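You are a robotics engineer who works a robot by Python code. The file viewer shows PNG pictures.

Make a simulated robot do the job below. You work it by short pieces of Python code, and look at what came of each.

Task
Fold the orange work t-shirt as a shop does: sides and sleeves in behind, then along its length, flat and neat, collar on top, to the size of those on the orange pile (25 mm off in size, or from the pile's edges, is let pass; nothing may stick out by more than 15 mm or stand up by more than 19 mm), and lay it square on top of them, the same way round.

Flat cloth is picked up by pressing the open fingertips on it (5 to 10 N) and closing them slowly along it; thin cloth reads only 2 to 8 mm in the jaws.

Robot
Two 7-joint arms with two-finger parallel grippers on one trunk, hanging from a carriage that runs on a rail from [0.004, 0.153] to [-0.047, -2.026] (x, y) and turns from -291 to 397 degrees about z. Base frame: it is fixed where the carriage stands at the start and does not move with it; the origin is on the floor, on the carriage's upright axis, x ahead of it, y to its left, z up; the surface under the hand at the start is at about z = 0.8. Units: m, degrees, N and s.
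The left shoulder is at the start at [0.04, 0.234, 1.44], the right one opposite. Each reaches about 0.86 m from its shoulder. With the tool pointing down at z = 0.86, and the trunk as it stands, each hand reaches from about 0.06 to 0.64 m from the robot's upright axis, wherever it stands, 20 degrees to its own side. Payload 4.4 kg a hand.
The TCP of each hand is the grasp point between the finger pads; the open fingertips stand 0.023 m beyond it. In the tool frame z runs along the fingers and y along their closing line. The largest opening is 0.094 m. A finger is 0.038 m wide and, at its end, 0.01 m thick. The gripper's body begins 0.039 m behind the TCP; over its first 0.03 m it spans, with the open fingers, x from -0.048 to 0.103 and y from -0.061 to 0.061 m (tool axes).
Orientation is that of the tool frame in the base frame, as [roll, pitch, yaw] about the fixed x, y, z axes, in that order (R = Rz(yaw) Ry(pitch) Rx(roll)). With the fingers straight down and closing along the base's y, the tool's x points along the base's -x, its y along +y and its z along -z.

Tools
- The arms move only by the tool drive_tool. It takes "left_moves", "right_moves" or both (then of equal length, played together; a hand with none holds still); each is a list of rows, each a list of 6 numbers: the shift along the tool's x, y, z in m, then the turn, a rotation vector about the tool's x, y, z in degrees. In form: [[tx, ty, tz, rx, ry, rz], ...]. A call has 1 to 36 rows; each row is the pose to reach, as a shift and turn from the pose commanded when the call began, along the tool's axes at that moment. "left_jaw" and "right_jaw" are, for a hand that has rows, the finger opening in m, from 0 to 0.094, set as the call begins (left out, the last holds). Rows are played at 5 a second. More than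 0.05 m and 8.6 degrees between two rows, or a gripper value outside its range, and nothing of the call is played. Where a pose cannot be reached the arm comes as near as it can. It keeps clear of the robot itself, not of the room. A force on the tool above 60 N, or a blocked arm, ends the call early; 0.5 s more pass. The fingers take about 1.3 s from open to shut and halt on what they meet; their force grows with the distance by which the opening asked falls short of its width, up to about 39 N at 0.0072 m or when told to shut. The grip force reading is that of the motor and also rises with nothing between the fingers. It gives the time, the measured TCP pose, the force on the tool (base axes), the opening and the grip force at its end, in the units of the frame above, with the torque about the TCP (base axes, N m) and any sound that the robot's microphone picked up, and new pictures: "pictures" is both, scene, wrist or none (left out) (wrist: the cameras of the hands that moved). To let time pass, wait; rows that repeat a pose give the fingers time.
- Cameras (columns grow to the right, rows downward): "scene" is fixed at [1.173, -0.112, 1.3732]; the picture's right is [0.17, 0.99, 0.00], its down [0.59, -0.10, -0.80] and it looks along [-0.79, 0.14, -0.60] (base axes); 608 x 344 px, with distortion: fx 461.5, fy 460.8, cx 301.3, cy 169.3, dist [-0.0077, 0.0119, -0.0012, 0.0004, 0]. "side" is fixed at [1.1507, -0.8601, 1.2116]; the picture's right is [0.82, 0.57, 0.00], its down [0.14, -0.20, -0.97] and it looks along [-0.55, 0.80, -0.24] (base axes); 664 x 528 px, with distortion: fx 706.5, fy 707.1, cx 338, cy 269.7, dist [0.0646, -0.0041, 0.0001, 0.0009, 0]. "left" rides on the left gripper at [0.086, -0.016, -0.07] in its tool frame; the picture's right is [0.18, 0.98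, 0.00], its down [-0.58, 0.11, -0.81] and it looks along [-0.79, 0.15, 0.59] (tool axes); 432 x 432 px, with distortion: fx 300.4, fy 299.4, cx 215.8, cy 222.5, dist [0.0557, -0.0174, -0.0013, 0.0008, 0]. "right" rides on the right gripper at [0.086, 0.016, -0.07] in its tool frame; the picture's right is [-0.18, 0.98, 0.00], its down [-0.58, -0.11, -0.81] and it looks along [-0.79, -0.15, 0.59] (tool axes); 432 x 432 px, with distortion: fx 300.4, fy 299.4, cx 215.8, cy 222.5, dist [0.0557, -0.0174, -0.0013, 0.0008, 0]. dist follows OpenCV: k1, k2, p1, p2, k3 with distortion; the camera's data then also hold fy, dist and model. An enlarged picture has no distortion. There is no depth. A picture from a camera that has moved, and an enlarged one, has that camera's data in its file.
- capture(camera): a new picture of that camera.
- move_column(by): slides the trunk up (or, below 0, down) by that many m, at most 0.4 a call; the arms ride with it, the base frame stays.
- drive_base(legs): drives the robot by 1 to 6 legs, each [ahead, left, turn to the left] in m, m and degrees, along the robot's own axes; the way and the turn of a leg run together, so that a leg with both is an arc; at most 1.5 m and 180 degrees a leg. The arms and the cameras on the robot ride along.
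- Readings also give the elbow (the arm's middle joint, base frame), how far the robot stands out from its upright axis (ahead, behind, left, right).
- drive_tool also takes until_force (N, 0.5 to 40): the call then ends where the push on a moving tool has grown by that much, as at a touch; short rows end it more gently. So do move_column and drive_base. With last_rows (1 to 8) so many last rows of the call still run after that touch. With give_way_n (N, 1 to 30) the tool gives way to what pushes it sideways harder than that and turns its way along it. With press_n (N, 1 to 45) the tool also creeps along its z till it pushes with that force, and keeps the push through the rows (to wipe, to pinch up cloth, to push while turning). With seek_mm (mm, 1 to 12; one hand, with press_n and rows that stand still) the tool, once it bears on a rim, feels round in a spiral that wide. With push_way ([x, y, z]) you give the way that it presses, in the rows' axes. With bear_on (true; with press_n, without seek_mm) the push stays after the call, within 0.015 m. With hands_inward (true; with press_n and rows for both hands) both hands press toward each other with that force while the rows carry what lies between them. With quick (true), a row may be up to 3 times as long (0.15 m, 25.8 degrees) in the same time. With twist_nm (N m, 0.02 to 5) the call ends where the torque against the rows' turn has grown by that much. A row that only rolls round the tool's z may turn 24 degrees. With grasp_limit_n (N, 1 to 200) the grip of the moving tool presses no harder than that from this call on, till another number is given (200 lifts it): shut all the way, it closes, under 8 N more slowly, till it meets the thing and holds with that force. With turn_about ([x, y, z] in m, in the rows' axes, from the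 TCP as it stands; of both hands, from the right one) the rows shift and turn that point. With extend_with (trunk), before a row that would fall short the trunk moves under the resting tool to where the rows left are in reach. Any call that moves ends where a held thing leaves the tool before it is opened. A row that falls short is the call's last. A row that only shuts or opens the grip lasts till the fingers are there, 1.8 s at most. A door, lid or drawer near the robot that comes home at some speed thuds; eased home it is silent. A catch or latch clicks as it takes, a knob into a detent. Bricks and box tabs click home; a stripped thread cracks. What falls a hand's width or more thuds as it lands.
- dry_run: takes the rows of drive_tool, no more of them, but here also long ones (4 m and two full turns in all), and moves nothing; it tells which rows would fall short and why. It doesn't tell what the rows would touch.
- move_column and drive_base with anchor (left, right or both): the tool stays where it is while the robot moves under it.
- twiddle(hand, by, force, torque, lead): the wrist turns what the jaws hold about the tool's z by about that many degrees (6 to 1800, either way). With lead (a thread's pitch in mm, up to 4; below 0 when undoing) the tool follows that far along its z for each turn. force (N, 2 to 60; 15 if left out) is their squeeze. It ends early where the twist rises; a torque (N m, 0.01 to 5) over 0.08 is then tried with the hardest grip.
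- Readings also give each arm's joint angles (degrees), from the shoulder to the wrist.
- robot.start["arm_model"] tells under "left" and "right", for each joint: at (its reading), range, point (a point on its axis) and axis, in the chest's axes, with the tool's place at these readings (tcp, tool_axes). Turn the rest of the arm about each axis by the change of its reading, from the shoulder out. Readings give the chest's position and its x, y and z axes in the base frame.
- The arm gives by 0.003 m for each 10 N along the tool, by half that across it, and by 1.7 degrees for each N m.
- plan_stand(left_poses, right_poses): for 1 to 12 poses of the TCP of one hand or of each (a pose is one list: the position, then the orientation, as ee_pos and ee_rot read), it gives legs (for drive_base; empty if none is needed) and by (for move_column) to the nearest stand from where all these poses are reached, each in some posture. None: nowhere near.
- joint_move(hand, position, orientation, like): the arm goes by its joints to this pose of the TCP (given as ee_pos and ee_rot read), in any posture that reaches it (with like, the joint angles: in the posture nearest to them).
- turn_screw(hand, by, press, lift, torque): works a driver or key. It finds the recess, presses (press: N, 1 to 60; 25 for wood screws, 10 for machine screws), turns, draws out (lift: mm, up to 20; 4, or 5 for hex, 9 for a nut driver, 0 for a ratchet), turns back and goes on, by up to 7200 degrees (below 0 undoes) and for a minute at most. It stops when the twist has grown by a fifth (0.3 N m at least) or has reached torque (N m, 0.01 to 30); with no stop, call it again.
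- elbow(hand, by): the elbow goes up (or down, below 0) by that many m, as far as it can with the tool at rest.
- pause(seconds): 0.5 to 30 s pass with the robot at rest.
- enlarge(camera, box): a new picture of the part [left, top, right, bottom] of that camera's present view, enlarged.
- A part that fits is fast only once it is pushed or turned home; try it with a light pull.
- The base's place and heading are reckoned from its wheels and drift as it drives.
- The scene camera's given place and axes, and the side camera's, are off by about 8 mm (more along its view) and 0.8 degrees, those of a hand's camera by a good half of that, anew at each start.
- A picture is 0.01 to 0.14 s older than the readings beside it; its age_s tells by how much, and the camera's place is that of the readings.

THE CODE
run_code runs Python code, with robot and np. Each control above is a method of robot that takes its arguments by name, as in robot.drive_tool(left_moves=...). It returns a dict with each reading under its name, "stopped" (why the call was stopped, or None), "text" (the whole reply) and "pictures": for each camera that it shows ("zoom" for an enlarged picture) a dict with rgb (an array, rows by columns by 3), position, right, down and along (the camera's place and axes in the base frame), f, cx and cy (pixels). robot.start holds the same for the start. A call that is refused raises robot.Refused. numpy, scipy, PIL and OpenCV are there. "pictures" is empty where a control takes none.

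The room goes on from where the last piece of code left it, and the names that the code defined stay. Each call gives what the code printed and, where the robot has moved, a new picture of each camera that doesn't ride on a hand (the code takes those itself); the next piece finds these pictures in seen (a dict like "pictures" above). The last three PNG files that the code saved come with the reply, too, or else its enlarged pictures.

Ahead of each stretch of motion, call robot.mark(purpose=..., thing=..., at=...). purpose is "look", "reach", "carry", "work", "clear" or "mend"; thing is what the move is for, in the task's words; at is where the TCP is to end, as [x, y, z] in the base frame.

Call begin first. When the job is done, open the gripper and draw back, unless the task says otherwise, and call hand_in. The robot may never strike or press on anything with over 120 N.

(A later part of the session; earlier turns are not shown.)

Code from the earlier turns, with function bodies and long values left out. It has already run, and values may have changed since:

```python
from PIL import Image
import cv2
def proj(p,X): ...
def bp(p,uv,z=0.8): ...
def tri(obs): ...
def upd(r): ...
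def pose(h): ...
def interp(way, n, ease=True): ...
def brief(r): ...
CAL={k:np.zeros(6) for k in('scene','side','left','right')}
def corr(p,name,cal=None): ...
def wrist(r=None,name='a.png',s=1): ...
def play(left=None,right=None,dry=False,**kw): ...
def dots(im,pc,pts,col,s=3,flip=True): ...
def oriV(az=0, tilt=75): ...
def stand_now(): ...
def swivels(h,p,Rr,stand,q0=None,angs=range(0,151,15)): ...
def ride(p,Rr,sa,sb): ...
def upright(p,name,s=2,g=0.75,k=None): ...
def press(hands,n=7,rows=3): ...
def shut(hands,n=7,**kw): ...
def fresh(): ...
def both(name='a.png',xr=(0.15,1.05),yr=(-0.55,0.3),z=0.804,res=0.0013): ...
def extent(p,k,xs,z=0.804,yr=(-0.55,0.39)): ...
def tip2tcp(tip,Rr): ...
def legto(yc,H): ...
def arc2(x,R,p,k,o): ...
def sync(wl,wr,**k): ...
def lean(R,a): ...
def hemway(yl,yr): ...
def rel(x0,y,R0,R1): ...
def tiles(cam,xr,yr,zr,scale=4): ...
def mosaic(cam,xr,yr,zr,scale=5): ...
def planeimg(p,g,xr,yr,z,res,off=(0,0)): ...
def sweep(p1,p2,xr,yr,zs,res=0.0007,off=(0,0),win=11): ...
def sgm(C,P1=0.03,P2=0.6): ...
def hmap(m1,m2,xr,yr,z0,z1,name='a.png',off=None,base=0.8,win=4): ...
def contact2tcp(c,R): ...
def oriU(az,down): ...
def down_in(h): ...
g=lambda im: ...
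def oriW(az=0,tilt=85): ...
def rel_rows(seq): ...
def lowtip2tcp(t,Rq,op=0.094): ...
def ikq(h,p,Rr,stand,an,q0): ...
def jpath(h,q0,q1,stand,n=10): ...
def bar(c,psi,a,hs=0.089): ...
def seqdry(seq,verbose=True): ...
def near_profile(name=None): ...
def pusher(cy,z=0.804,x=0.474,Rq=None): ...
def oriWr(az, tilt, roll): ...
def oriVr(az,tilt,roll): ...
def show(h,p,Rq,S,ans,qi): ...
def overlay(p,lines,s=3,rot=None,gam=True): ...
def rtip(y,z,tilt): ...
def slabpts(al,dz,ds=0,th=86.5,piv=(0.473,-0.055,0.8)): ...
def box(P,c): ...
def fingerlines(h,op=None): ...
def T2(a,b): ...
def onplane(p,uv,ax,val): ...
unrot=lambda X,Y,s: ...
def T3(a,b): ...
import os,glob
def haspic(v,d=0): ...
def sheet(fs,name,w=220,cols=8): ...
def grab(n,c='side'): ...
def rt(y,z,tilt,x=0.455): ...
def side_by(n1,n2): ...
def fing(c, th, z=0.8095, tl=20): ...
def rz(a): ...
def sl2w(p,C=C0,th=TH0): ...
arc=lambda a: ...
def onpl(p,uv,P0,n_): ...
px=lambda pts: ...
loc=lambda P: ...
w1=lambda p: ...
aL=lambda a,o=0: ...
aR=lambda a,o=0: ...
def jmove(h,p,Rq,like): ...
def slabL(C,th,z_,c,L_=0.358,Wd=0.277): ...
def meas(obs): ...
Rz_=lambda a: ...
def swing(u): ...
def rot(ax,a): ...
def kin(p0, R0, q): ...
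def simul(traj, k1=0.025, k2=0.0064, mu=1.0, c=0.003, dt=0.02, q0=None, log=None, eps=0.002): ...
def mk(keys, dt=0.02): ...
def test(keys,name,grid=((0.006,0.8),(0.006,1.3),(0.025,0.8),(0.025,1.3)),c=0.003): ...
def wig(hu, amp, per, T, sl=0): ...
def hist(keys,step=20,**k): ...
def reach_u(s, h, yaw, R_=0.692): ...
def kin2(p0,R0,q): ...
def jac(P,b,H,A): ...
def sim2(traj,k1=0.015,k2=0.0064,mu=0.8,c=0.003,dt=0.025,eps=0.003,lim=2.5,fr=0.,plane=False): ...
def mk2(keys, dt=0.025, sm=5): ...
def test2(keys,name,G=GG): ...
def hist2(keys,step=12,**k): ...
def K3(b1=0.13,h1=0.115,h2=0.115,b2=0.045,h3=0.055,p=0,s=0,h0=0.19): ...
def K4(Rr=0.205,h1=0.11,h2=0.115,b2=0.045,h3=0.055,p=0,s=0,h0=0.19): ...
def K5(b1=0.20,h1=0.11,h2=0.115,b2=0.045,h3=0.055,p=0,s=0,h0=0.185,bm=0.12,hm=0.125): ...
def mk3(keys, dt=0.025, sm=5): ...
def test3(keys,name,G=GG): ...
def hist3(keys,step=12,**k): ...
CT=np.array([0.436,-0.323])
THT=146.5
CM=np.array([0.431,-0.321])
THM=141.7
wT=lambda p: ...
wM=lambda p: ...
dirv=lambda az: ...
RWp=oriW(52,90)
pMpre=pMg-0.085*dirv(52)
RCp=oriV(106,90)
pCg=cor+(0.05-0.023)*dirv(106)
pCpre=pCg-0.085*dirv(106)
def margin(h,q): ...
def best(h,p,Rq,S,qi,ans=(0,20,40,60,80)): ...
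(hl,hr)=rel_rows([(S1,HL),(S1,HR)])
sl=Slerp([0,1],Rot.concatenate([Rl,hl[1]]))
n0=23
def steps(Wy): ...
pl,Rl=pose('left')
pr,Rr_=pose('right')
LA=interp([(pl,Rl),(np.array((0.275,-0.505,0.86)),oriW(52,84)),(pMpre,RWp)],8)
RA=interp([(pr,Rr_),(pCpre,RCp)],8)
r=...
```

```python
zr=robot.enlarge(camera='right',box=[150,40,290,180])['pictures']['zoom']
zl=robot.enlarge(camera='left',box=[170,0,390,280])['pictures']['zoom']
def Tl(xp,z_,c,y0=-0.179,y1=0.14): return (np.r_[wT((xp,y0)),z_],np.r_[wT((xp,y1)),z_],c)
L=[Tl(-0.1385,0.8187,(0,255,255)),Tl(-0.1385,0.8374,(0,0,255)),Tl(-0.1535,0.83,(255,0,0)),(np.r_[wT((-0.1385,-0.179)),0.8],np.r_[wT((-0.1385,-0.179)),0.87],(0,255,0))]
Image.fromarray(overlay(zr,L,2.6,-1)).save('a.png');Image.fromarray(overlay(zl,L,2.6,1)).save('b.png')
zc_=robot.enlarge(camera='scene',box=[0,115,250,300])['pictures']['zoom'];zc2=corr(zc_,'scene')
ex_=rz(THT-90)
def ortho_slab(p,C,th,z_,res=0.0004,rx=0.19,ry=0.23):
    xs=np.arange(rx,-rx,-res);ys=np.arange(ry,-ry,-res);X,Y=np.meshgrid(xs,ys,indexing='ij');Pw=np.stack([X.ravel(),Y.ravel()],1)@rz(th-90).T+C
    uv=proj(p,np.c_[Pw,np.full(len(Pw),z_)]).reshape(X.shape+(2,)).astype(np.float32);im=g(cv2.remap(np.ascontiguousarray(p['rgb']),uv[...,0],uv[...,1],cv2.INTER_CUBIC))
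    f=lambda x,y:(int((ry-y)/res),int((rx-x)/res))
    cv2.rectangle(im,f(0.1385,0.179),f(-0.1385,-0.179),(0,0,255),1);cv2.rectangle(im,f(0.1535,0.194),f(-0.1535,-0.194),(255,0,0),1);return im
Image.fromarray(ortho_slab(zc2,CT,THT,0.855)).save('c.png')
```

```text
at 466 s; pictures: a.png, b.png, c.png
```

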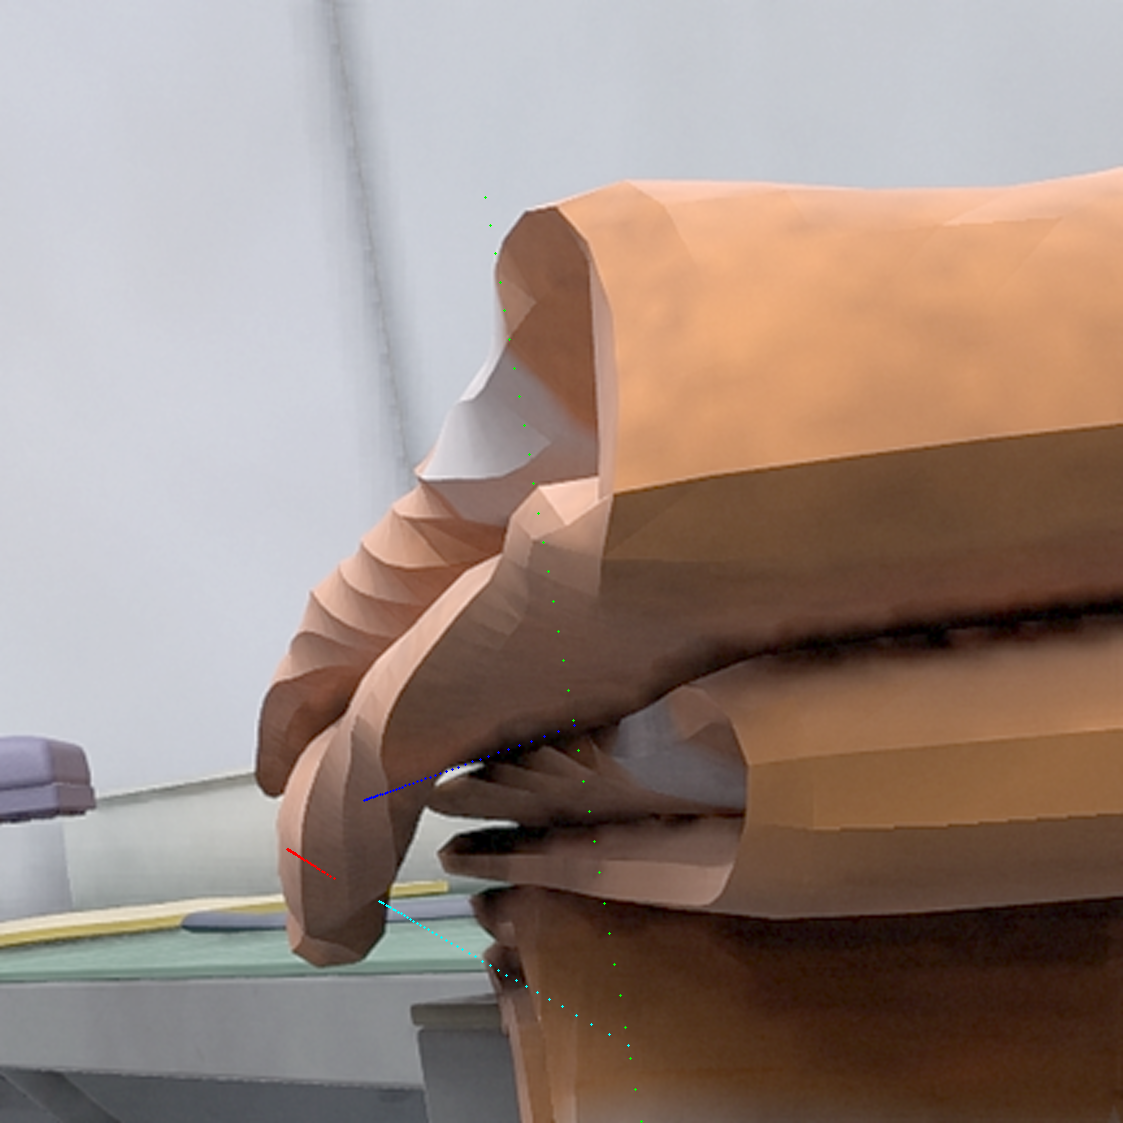

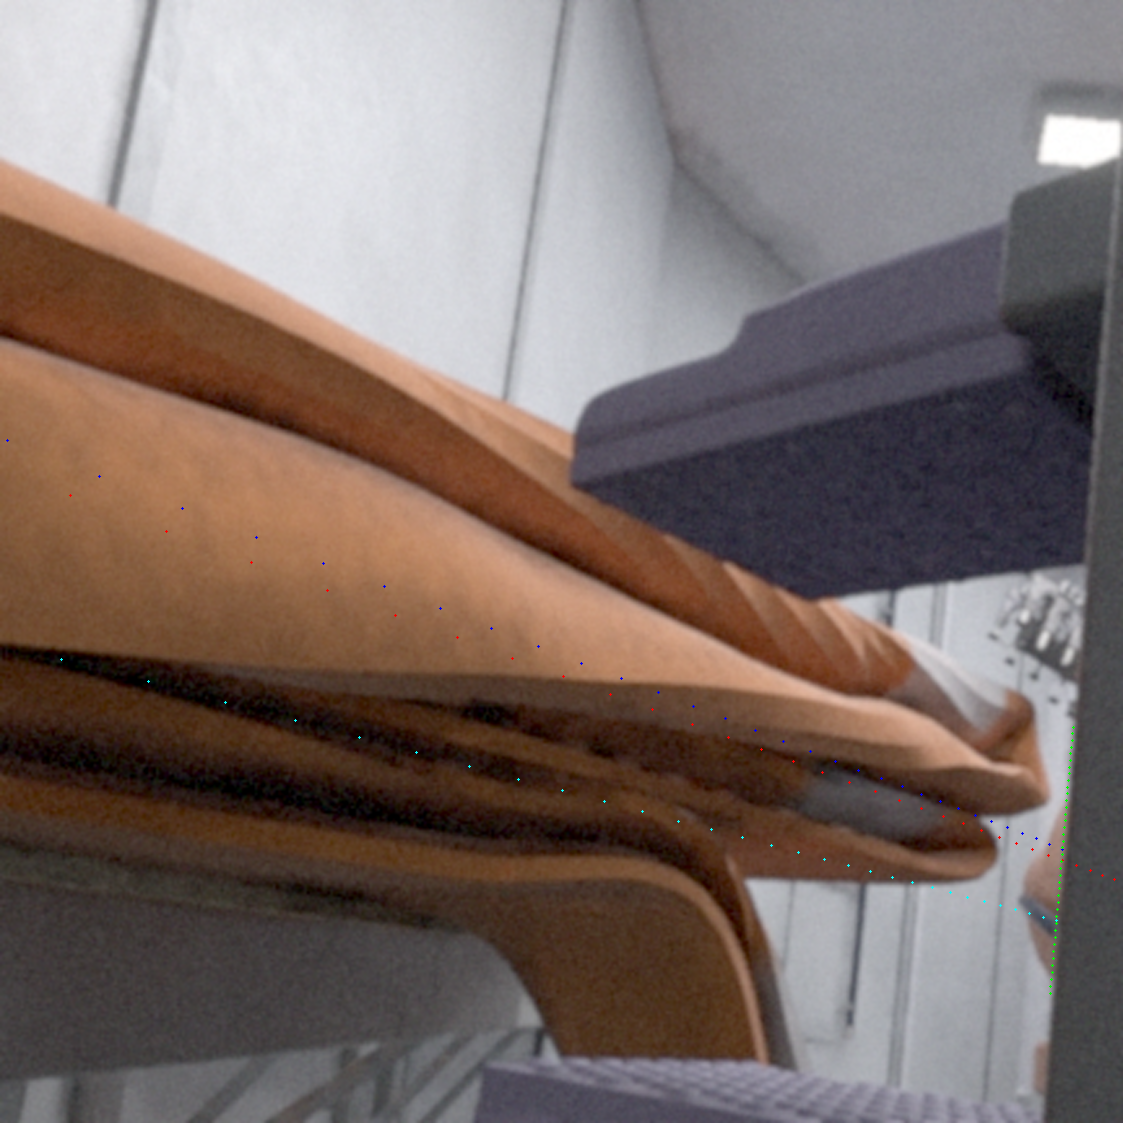

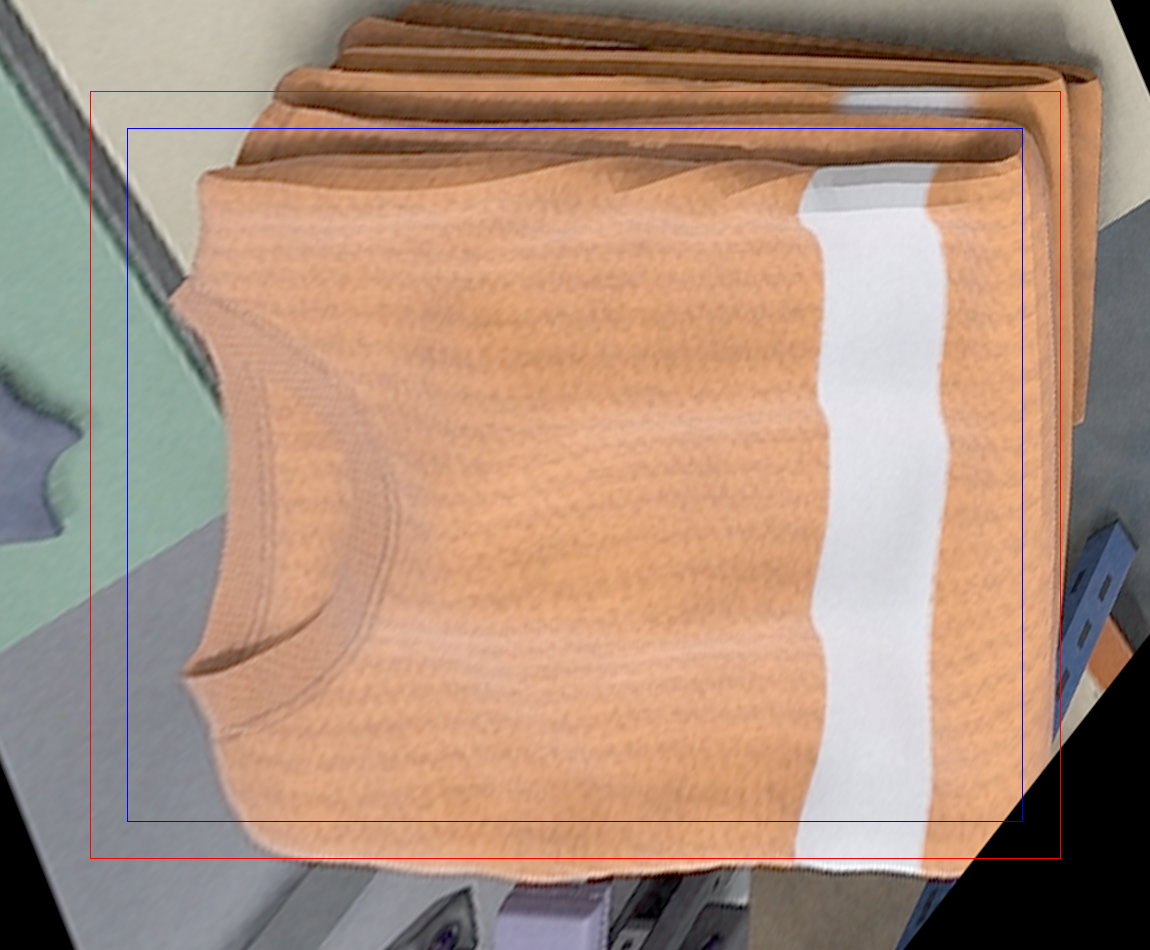

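```python
def un(X,Y,s,rot,n=432):
    x,y=(X+0.5)/s-0.5,(Y+0.5)/s-0.5
    return np.array([y,n-1-x]) if rot==-1 else np.array([n-1-y,x])
toT=lambda P:np.r_[rz(90-THT)@(P[:2]-CT),P[2]].round(4)
def TW(a,b):
    X,e=tri([(zr,un(*a,2.6,-1)),(zl,un(*b,2.6,1))]);return toT(X),np.abs(e).max()
print('T fold-near',TW((746,790),(997,852)))
print('shirt fold-near',TW((610,500),(1047,797)))
print('shirt fold-near top',TW((560,208),(1028,697)))
print('shirt stripe end',TW((418,472),(885,692)))
print('T stripe start',TW((620,730),(812,772)))
print('right cam in T frame',toT(np.array(zr['position'])),'left',toT(np.array(zl['position'])))
eyT=np.r_[rz(THT-90)@[0,1],0]
for nm,uv in(('shirt lower max',(278,830)),('shirt lower bottom',(320,965)),('shirt upper max',(256,770)),('T upper',(428,800)),('T lower',(440,860)),('M',(472,905))):
    print(nm,[toT(onpl(zr,un(*uv,2.6,-1),np.r_[wT((0,y)),0],eyT)[0])[[0,2]].tolist() for y in(-0.05,0.03,0.11)])
F=fresh();zs_=robot.enlarge(camera='side',box=[0,300,300,528])['pictures']['zoom'];zs2=corr(zs_,'side')
Image.fromarray(overlay(zs2,[],2)).save('a.png');Image.fromarray(overlay(zc2,[],2.5)).save('b.png')
```

```text
T fold-near (array([-0.1272, -0.1641,  0.8332]), np.float64(4.3))
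shirt fold-near (array([-0.134 , -0.1766,  0.8507]), np.float64(0.2))
shirt fold-near top (array([-0.1324, -0.1622,  0.8732]), np.float64(3.8))
shirt stripe end (array([-0.1359, -0.0951,  0.861 ]), np.float64(15.0))
T stripe start (array([-0.1232, -0.0869,  0.8387]), np.float64(1.4))
right cam in T frame [-0.1571 -0.3317  0.833 ] left [-0.2697  0.1132  0.7951]
shirt lower max [[-0.1557, 0.8334], [-0.1553, 0.8336], [-0.1549, 0.8337]]
shirt lower bottom [[-0.1533, 0.8182], [-0.1522, 0.814], [-0.1512, 0.8098]]
shirt upper max [[-0.1571, 0.8403], [-0.1571, 0.8424], [-0.1571, 0.8445]]
T upper [[-0.1392, 0.8349], [-0.1341, 0.8354], [-0.129, 0.8359]]
T lower [[-0.1389, 0.8282], [-0.1338, 0.8269], [-0.1286, 0.8255]]
M [[-0.1364, 0.823], [-0.1305, 0.8202], [-0.1246, 0.8173]]
at 466 s; pictures: a.png, b.png
```

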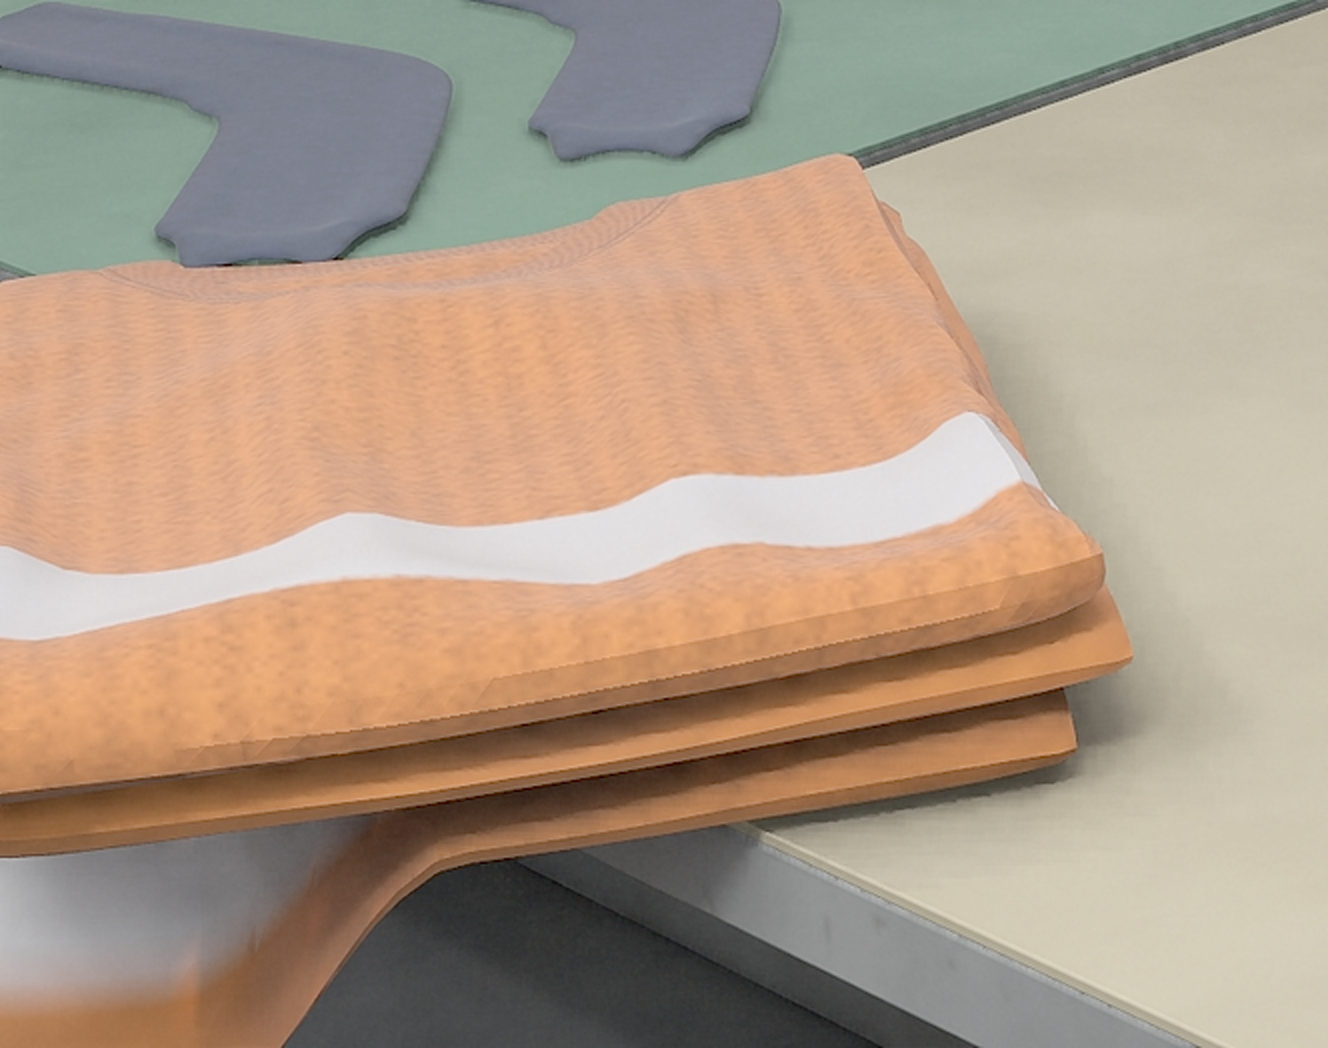

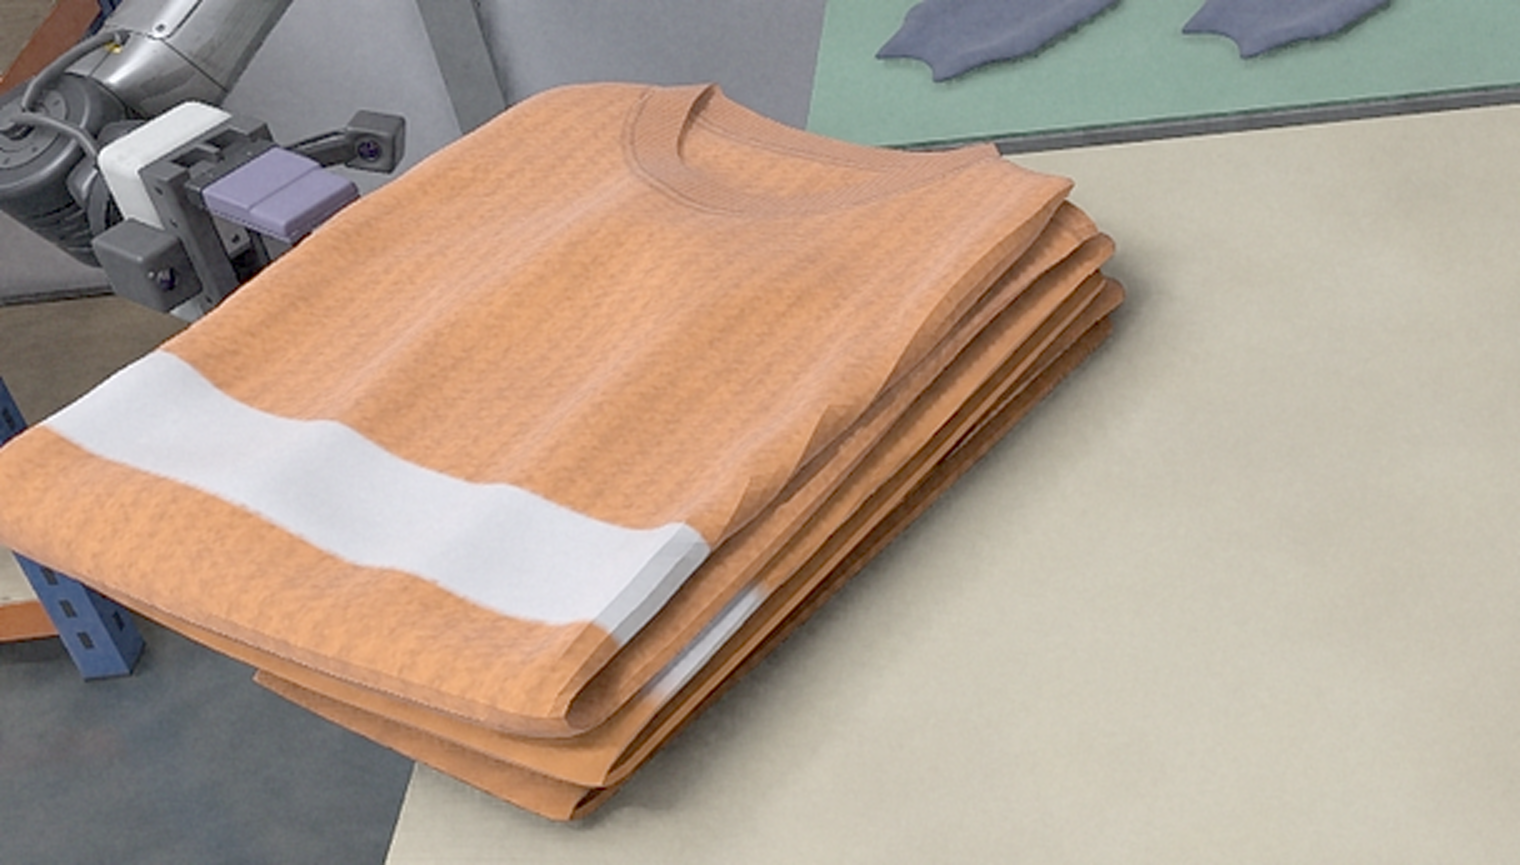

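```python
def T4(a,b):
    X,e=tri([(zs2,(np.array(a)+.5)/2-.5),(zc2,(np.array(b)+.5)/2.5-.5)]);return toT(X),np.abs(e).max()
print('T fold-far',T4((1133,657),(603,782)));print('M fold-far',T4((1077,748),(571,818)));print('shirt fold-far',T4((1103,558),(566,715)))
print('stripe far top collar side',T4((974,412),(680,523)));print('stripe far top fold side',T4((1021,481),(592,622)));print('shirt shoulder',T4((850,156),(1074,183)))
p,Rq=pose('left');tips=[p+Rq.apply([a,0.0274+b,0.023]) for a in(-0.019,0.019) for b in(0,0.01)]
print('left upper tip predicted px',(proj(zc2,np.array(tips))*2.5).round(0))
for nm,uv,z_ in(('T far lower edge a',(800,590),0.826),('T far lower edge b',(1000,385),0.826),('shirt low far a',(800,520),0.845),('shirt low far b',(1000,325),0.845),('shirt near a',(150,352),0.858),('shirt near b',(360,195),0.852),('shirt near c',(500,115),0.85)):
    print(nm,toT(bp(zc2,[(np.array(uv)+.5)/2.5-.5],z_)[0]))
print(sorted(os.path.basename(f) for f in glob.glob('pics/*') if f.endswith('.png') and('left' in f or 'right' in f) and 524<=int(os.path.basename(f)[:3])<=653))
```

```text
T fold-far (array([ 0.1379, -0.1784,  0.8293]), np.float64(0.2))
M fold-far (array([ 0.1219, -0.1828,  0.8092]), np.float64(0.1))
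shirt fold-far (array([ 0.1309, -0.1775,  0.8573]), np.float64(0.3))
stripe far top collar side (array([ 0.1161, -0.1003,  0.8681]), np.float64(0.7))
stripe far top fold side (array([ 0.1181, -0.1476,  0.8669]), np.float64(0.8))
shirt shoulder (array([0.1283, 0.1385, 0.8632]), np.float64(0.1))
left upper tip predicted px [[295. 245.]
 [287. 226.]
 [367. 200.]
 [359. 181.]]
T far lower edge a [ 0.1405 -0.079   0.826 ]
T far lower edge b [0.1438 0.0474 0.826 ]
shirt low far a [ 0.1338 -0.0641  0.845 ]
shirt low far b [0.138  0.0612 0.845 ]
shirt near a [-0.1523 -0.0928  0.858 ]
shirt near b [-0.1681  0.0273  0.852 ]
shirt near c [-0.1609  0.1038  0.85  ]
['524_left.png', '524_right.png', '557_left.png', '558_left.png', '614_left.png', '619_left.png', '624_left.png', '646_right.png', '649_left.png', '650_right.png', '653_left.png', '653_right.png']
at 466 s; pictures: none, as the robot has not moved
```

```python
import inspect
print(pose('left'),pose('right'))
```

```text
(array([ 0.3032, -0.4829,  0.8101]), Rotation.from_matrix(array([[-0.79014418,  0.00413722,  0.61290705],
                            [ 0.61289865, -0.00320916,  0.79015501],
                            [ 0.00523596,  0.99998629,  0.        ]]))) (array([ 0.5249, -0.5929,  0.8508]), Rotation.from_matrix(array([[ 0.9607733 , -0.00335375, -0.27731465],
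                            [ 0.27731296, -0.00096801,  0.96077915],
                            [-0.00349065, -0.99999391,  0.        ]])))
at 466 s; pictures: none, as the robot has not moved
```

```python
F=fresh()
Image.fromarray(g(F['scene']['rgb'])).resize((1216,688),Image.LANCZOS).save('a.png')
Image.fromarray(g(F['side']['rgb'])).resize((1328,1056),Image.LANCZOS).save('b.png')
WL=robot.capture(camera='left')['pictures']['left'];WR=robot.capture(camera='right')['pictures']['right']
Image.fromarray(np.hstack([overlay(WL,[],2,1),overlay(WR,[],2,-1)])).save('c.png')
print(CAL.keys())
```

```text
dict_keys(['scene', 'side', 'left', 'right'])
at 466 s; pictures: a.png, b.png, c.png
```

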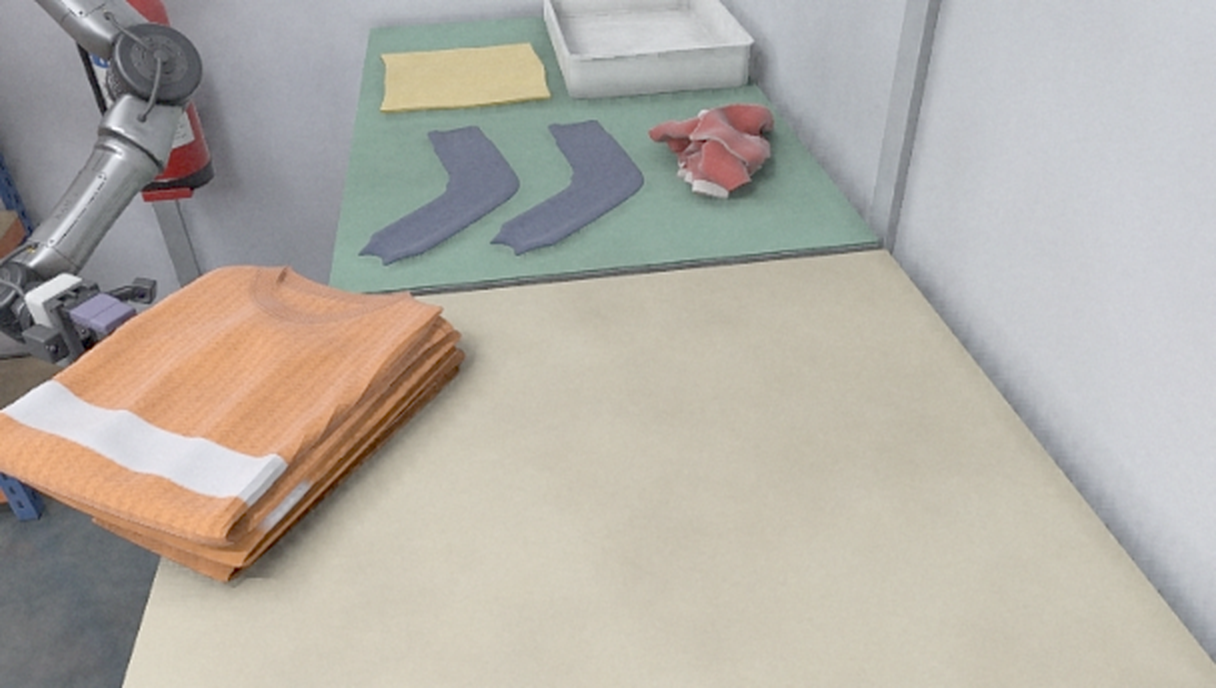

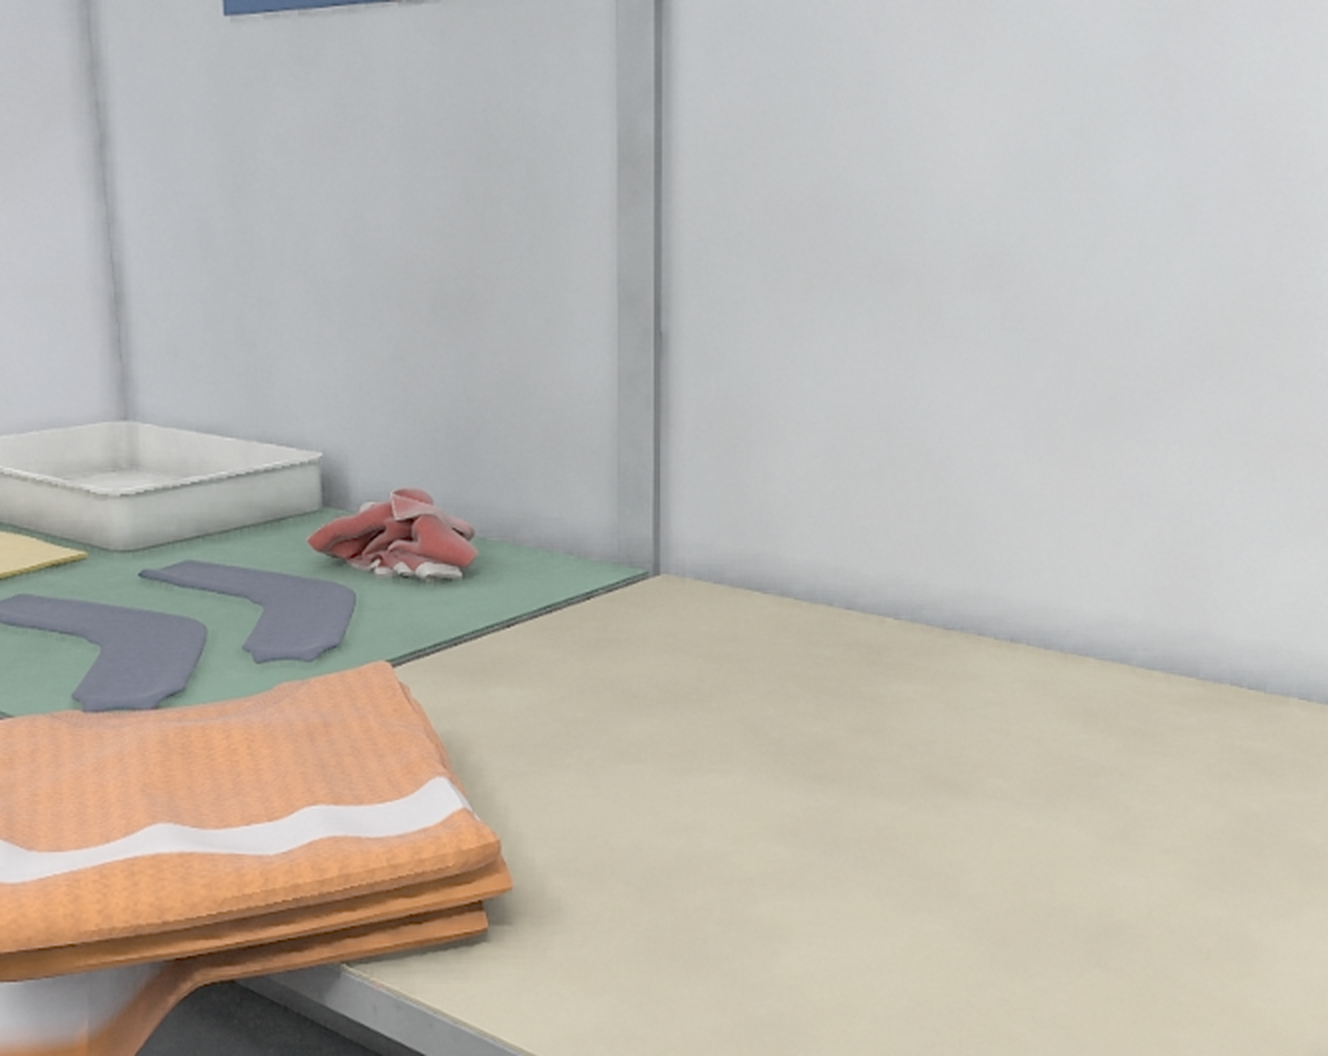

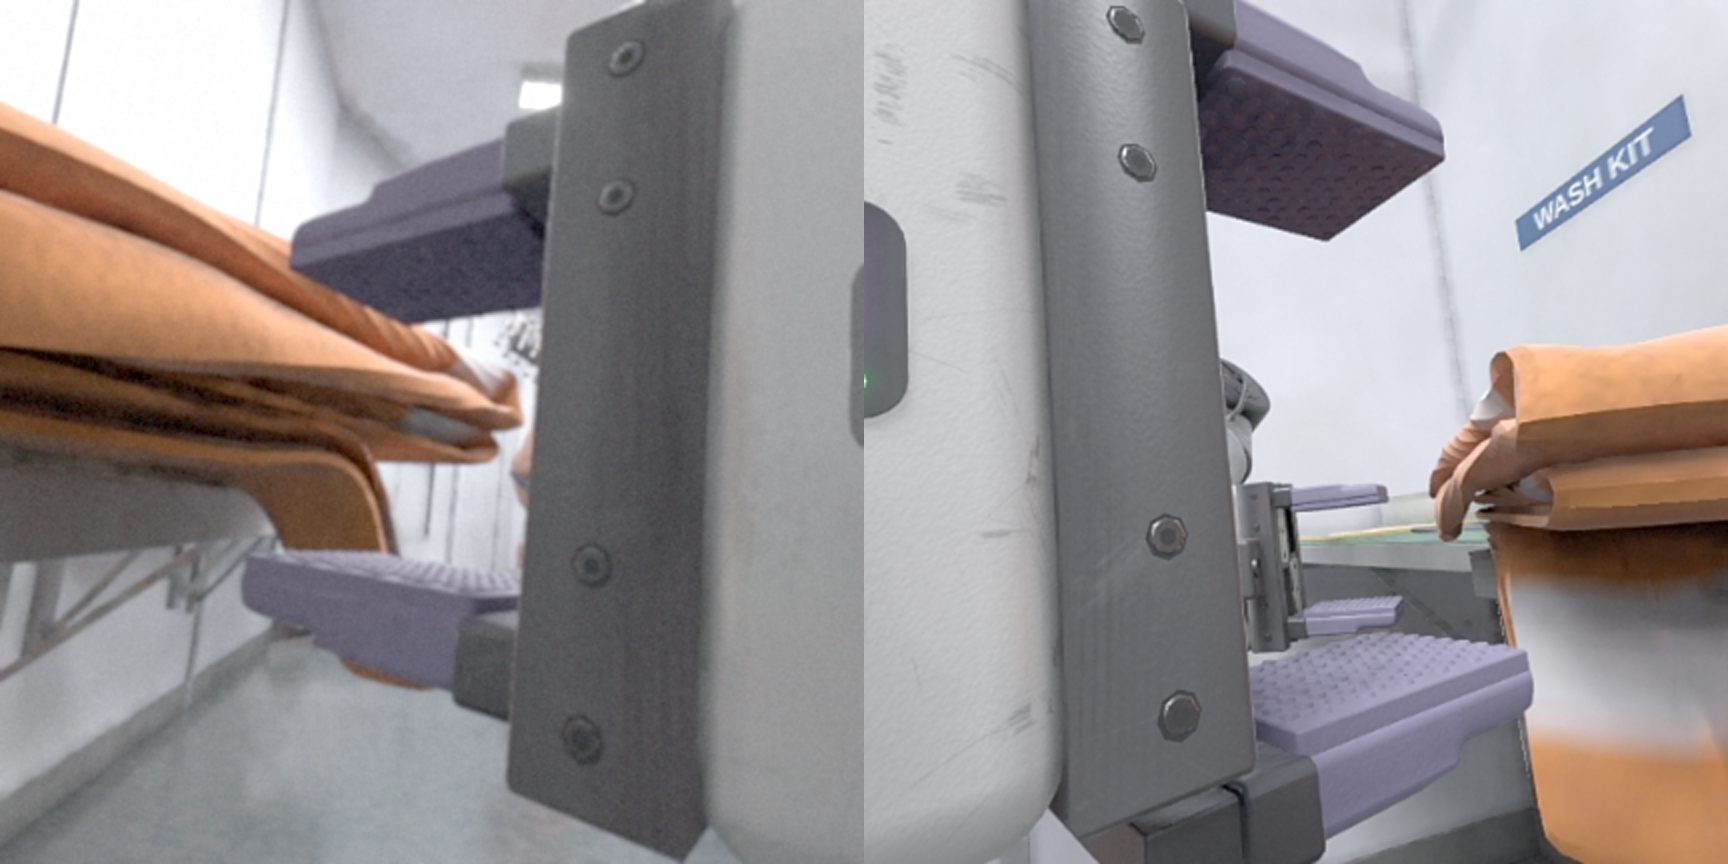

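```python
import os,glob
fs=sorted(glob.glob('pics/*_scene.png'));print(len(fs),[os.path.basename(f)[:3] for f in fs])
print(sorted(set(os.path.basename(f)[4:] for f in glob.glob('pics/*.png'))))
from PIL import ImageDraw
def sheet(fl,name,cols=4,w=456):
    ims=[Image.open(f).convert('RGB') for f in fl];h=int(w*344/608);rows=(len(ims)+cols-1)//cols
    S=Image.new('RGB',(cols*w,rows*h))
    for i,(im,f) in enumerate(zip(ims,fl)):
        im=im.resize((w,h),Image.LANCZOS);ImageDraw.Draw(im).text((4,4),os.path.basename(f)[:3],fill=(0,0,0));S.paste(im,((i%cols)*w,(i//cols)*h))
    S.save(name)
n=len(fs);sheet(fs[:n//2][-24:],'a.png');sheet(fs[n//2:][:24],'b.png')
```

```text
183 ['000', '001', '008', '012', '014', '038', '043', '046', '052', '061', '070', '087', '090', '091', '093', '097', '100', '103', '106', '111', '117', '126', '145', '148', '151', '154', '155', '157', '160', '163', '167', '170', '175', '182', '187', '190', '197', '200', '204', '206', '208', '213', '219', '223', '227', '230', '231', '238', '240', '243', '249', '251', '256', '257', '258', '261', '266', '267', '268', '269', '272', '277', '278', '284', '287', '290', '293', '295', '301', '309', '312', '317', '318', '321', '323', '324', '325', '328', '331', '333', '336', '339', '340', '344', '348', '350', '357', '359', '362', '365', '369', '372', '373', '380', '398', '399', '401', '404', '408', '412', '418', '421', '424', '430', '433', '435', '439', '444', '447', '455', '458', '463', '464', '465', '467', '469', '472', '475', '478', '480', '482', '488', '494', '500', '503', '505', '506', '507', '509', '513', '517', '522', '527', '528', '545', '559', '570', '574', '577', '587', '604', '606', '607', '608', '612', '616', '620', '621', '622', '625', '626', '647', '652', '654', '657', '658', '662', '663', '670',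 '672', '673', '679', '683', '684', '689', '693', '696', '699', '700', '708', '711', '713', '715', '717', '719', '721', '725', '727', '729', '732', '735', '739', '742']
['left.png', 'right.png', 'scene.png', 'side.png', 'zoom.png']
at 466 s; pictures: a.png, b.png
```

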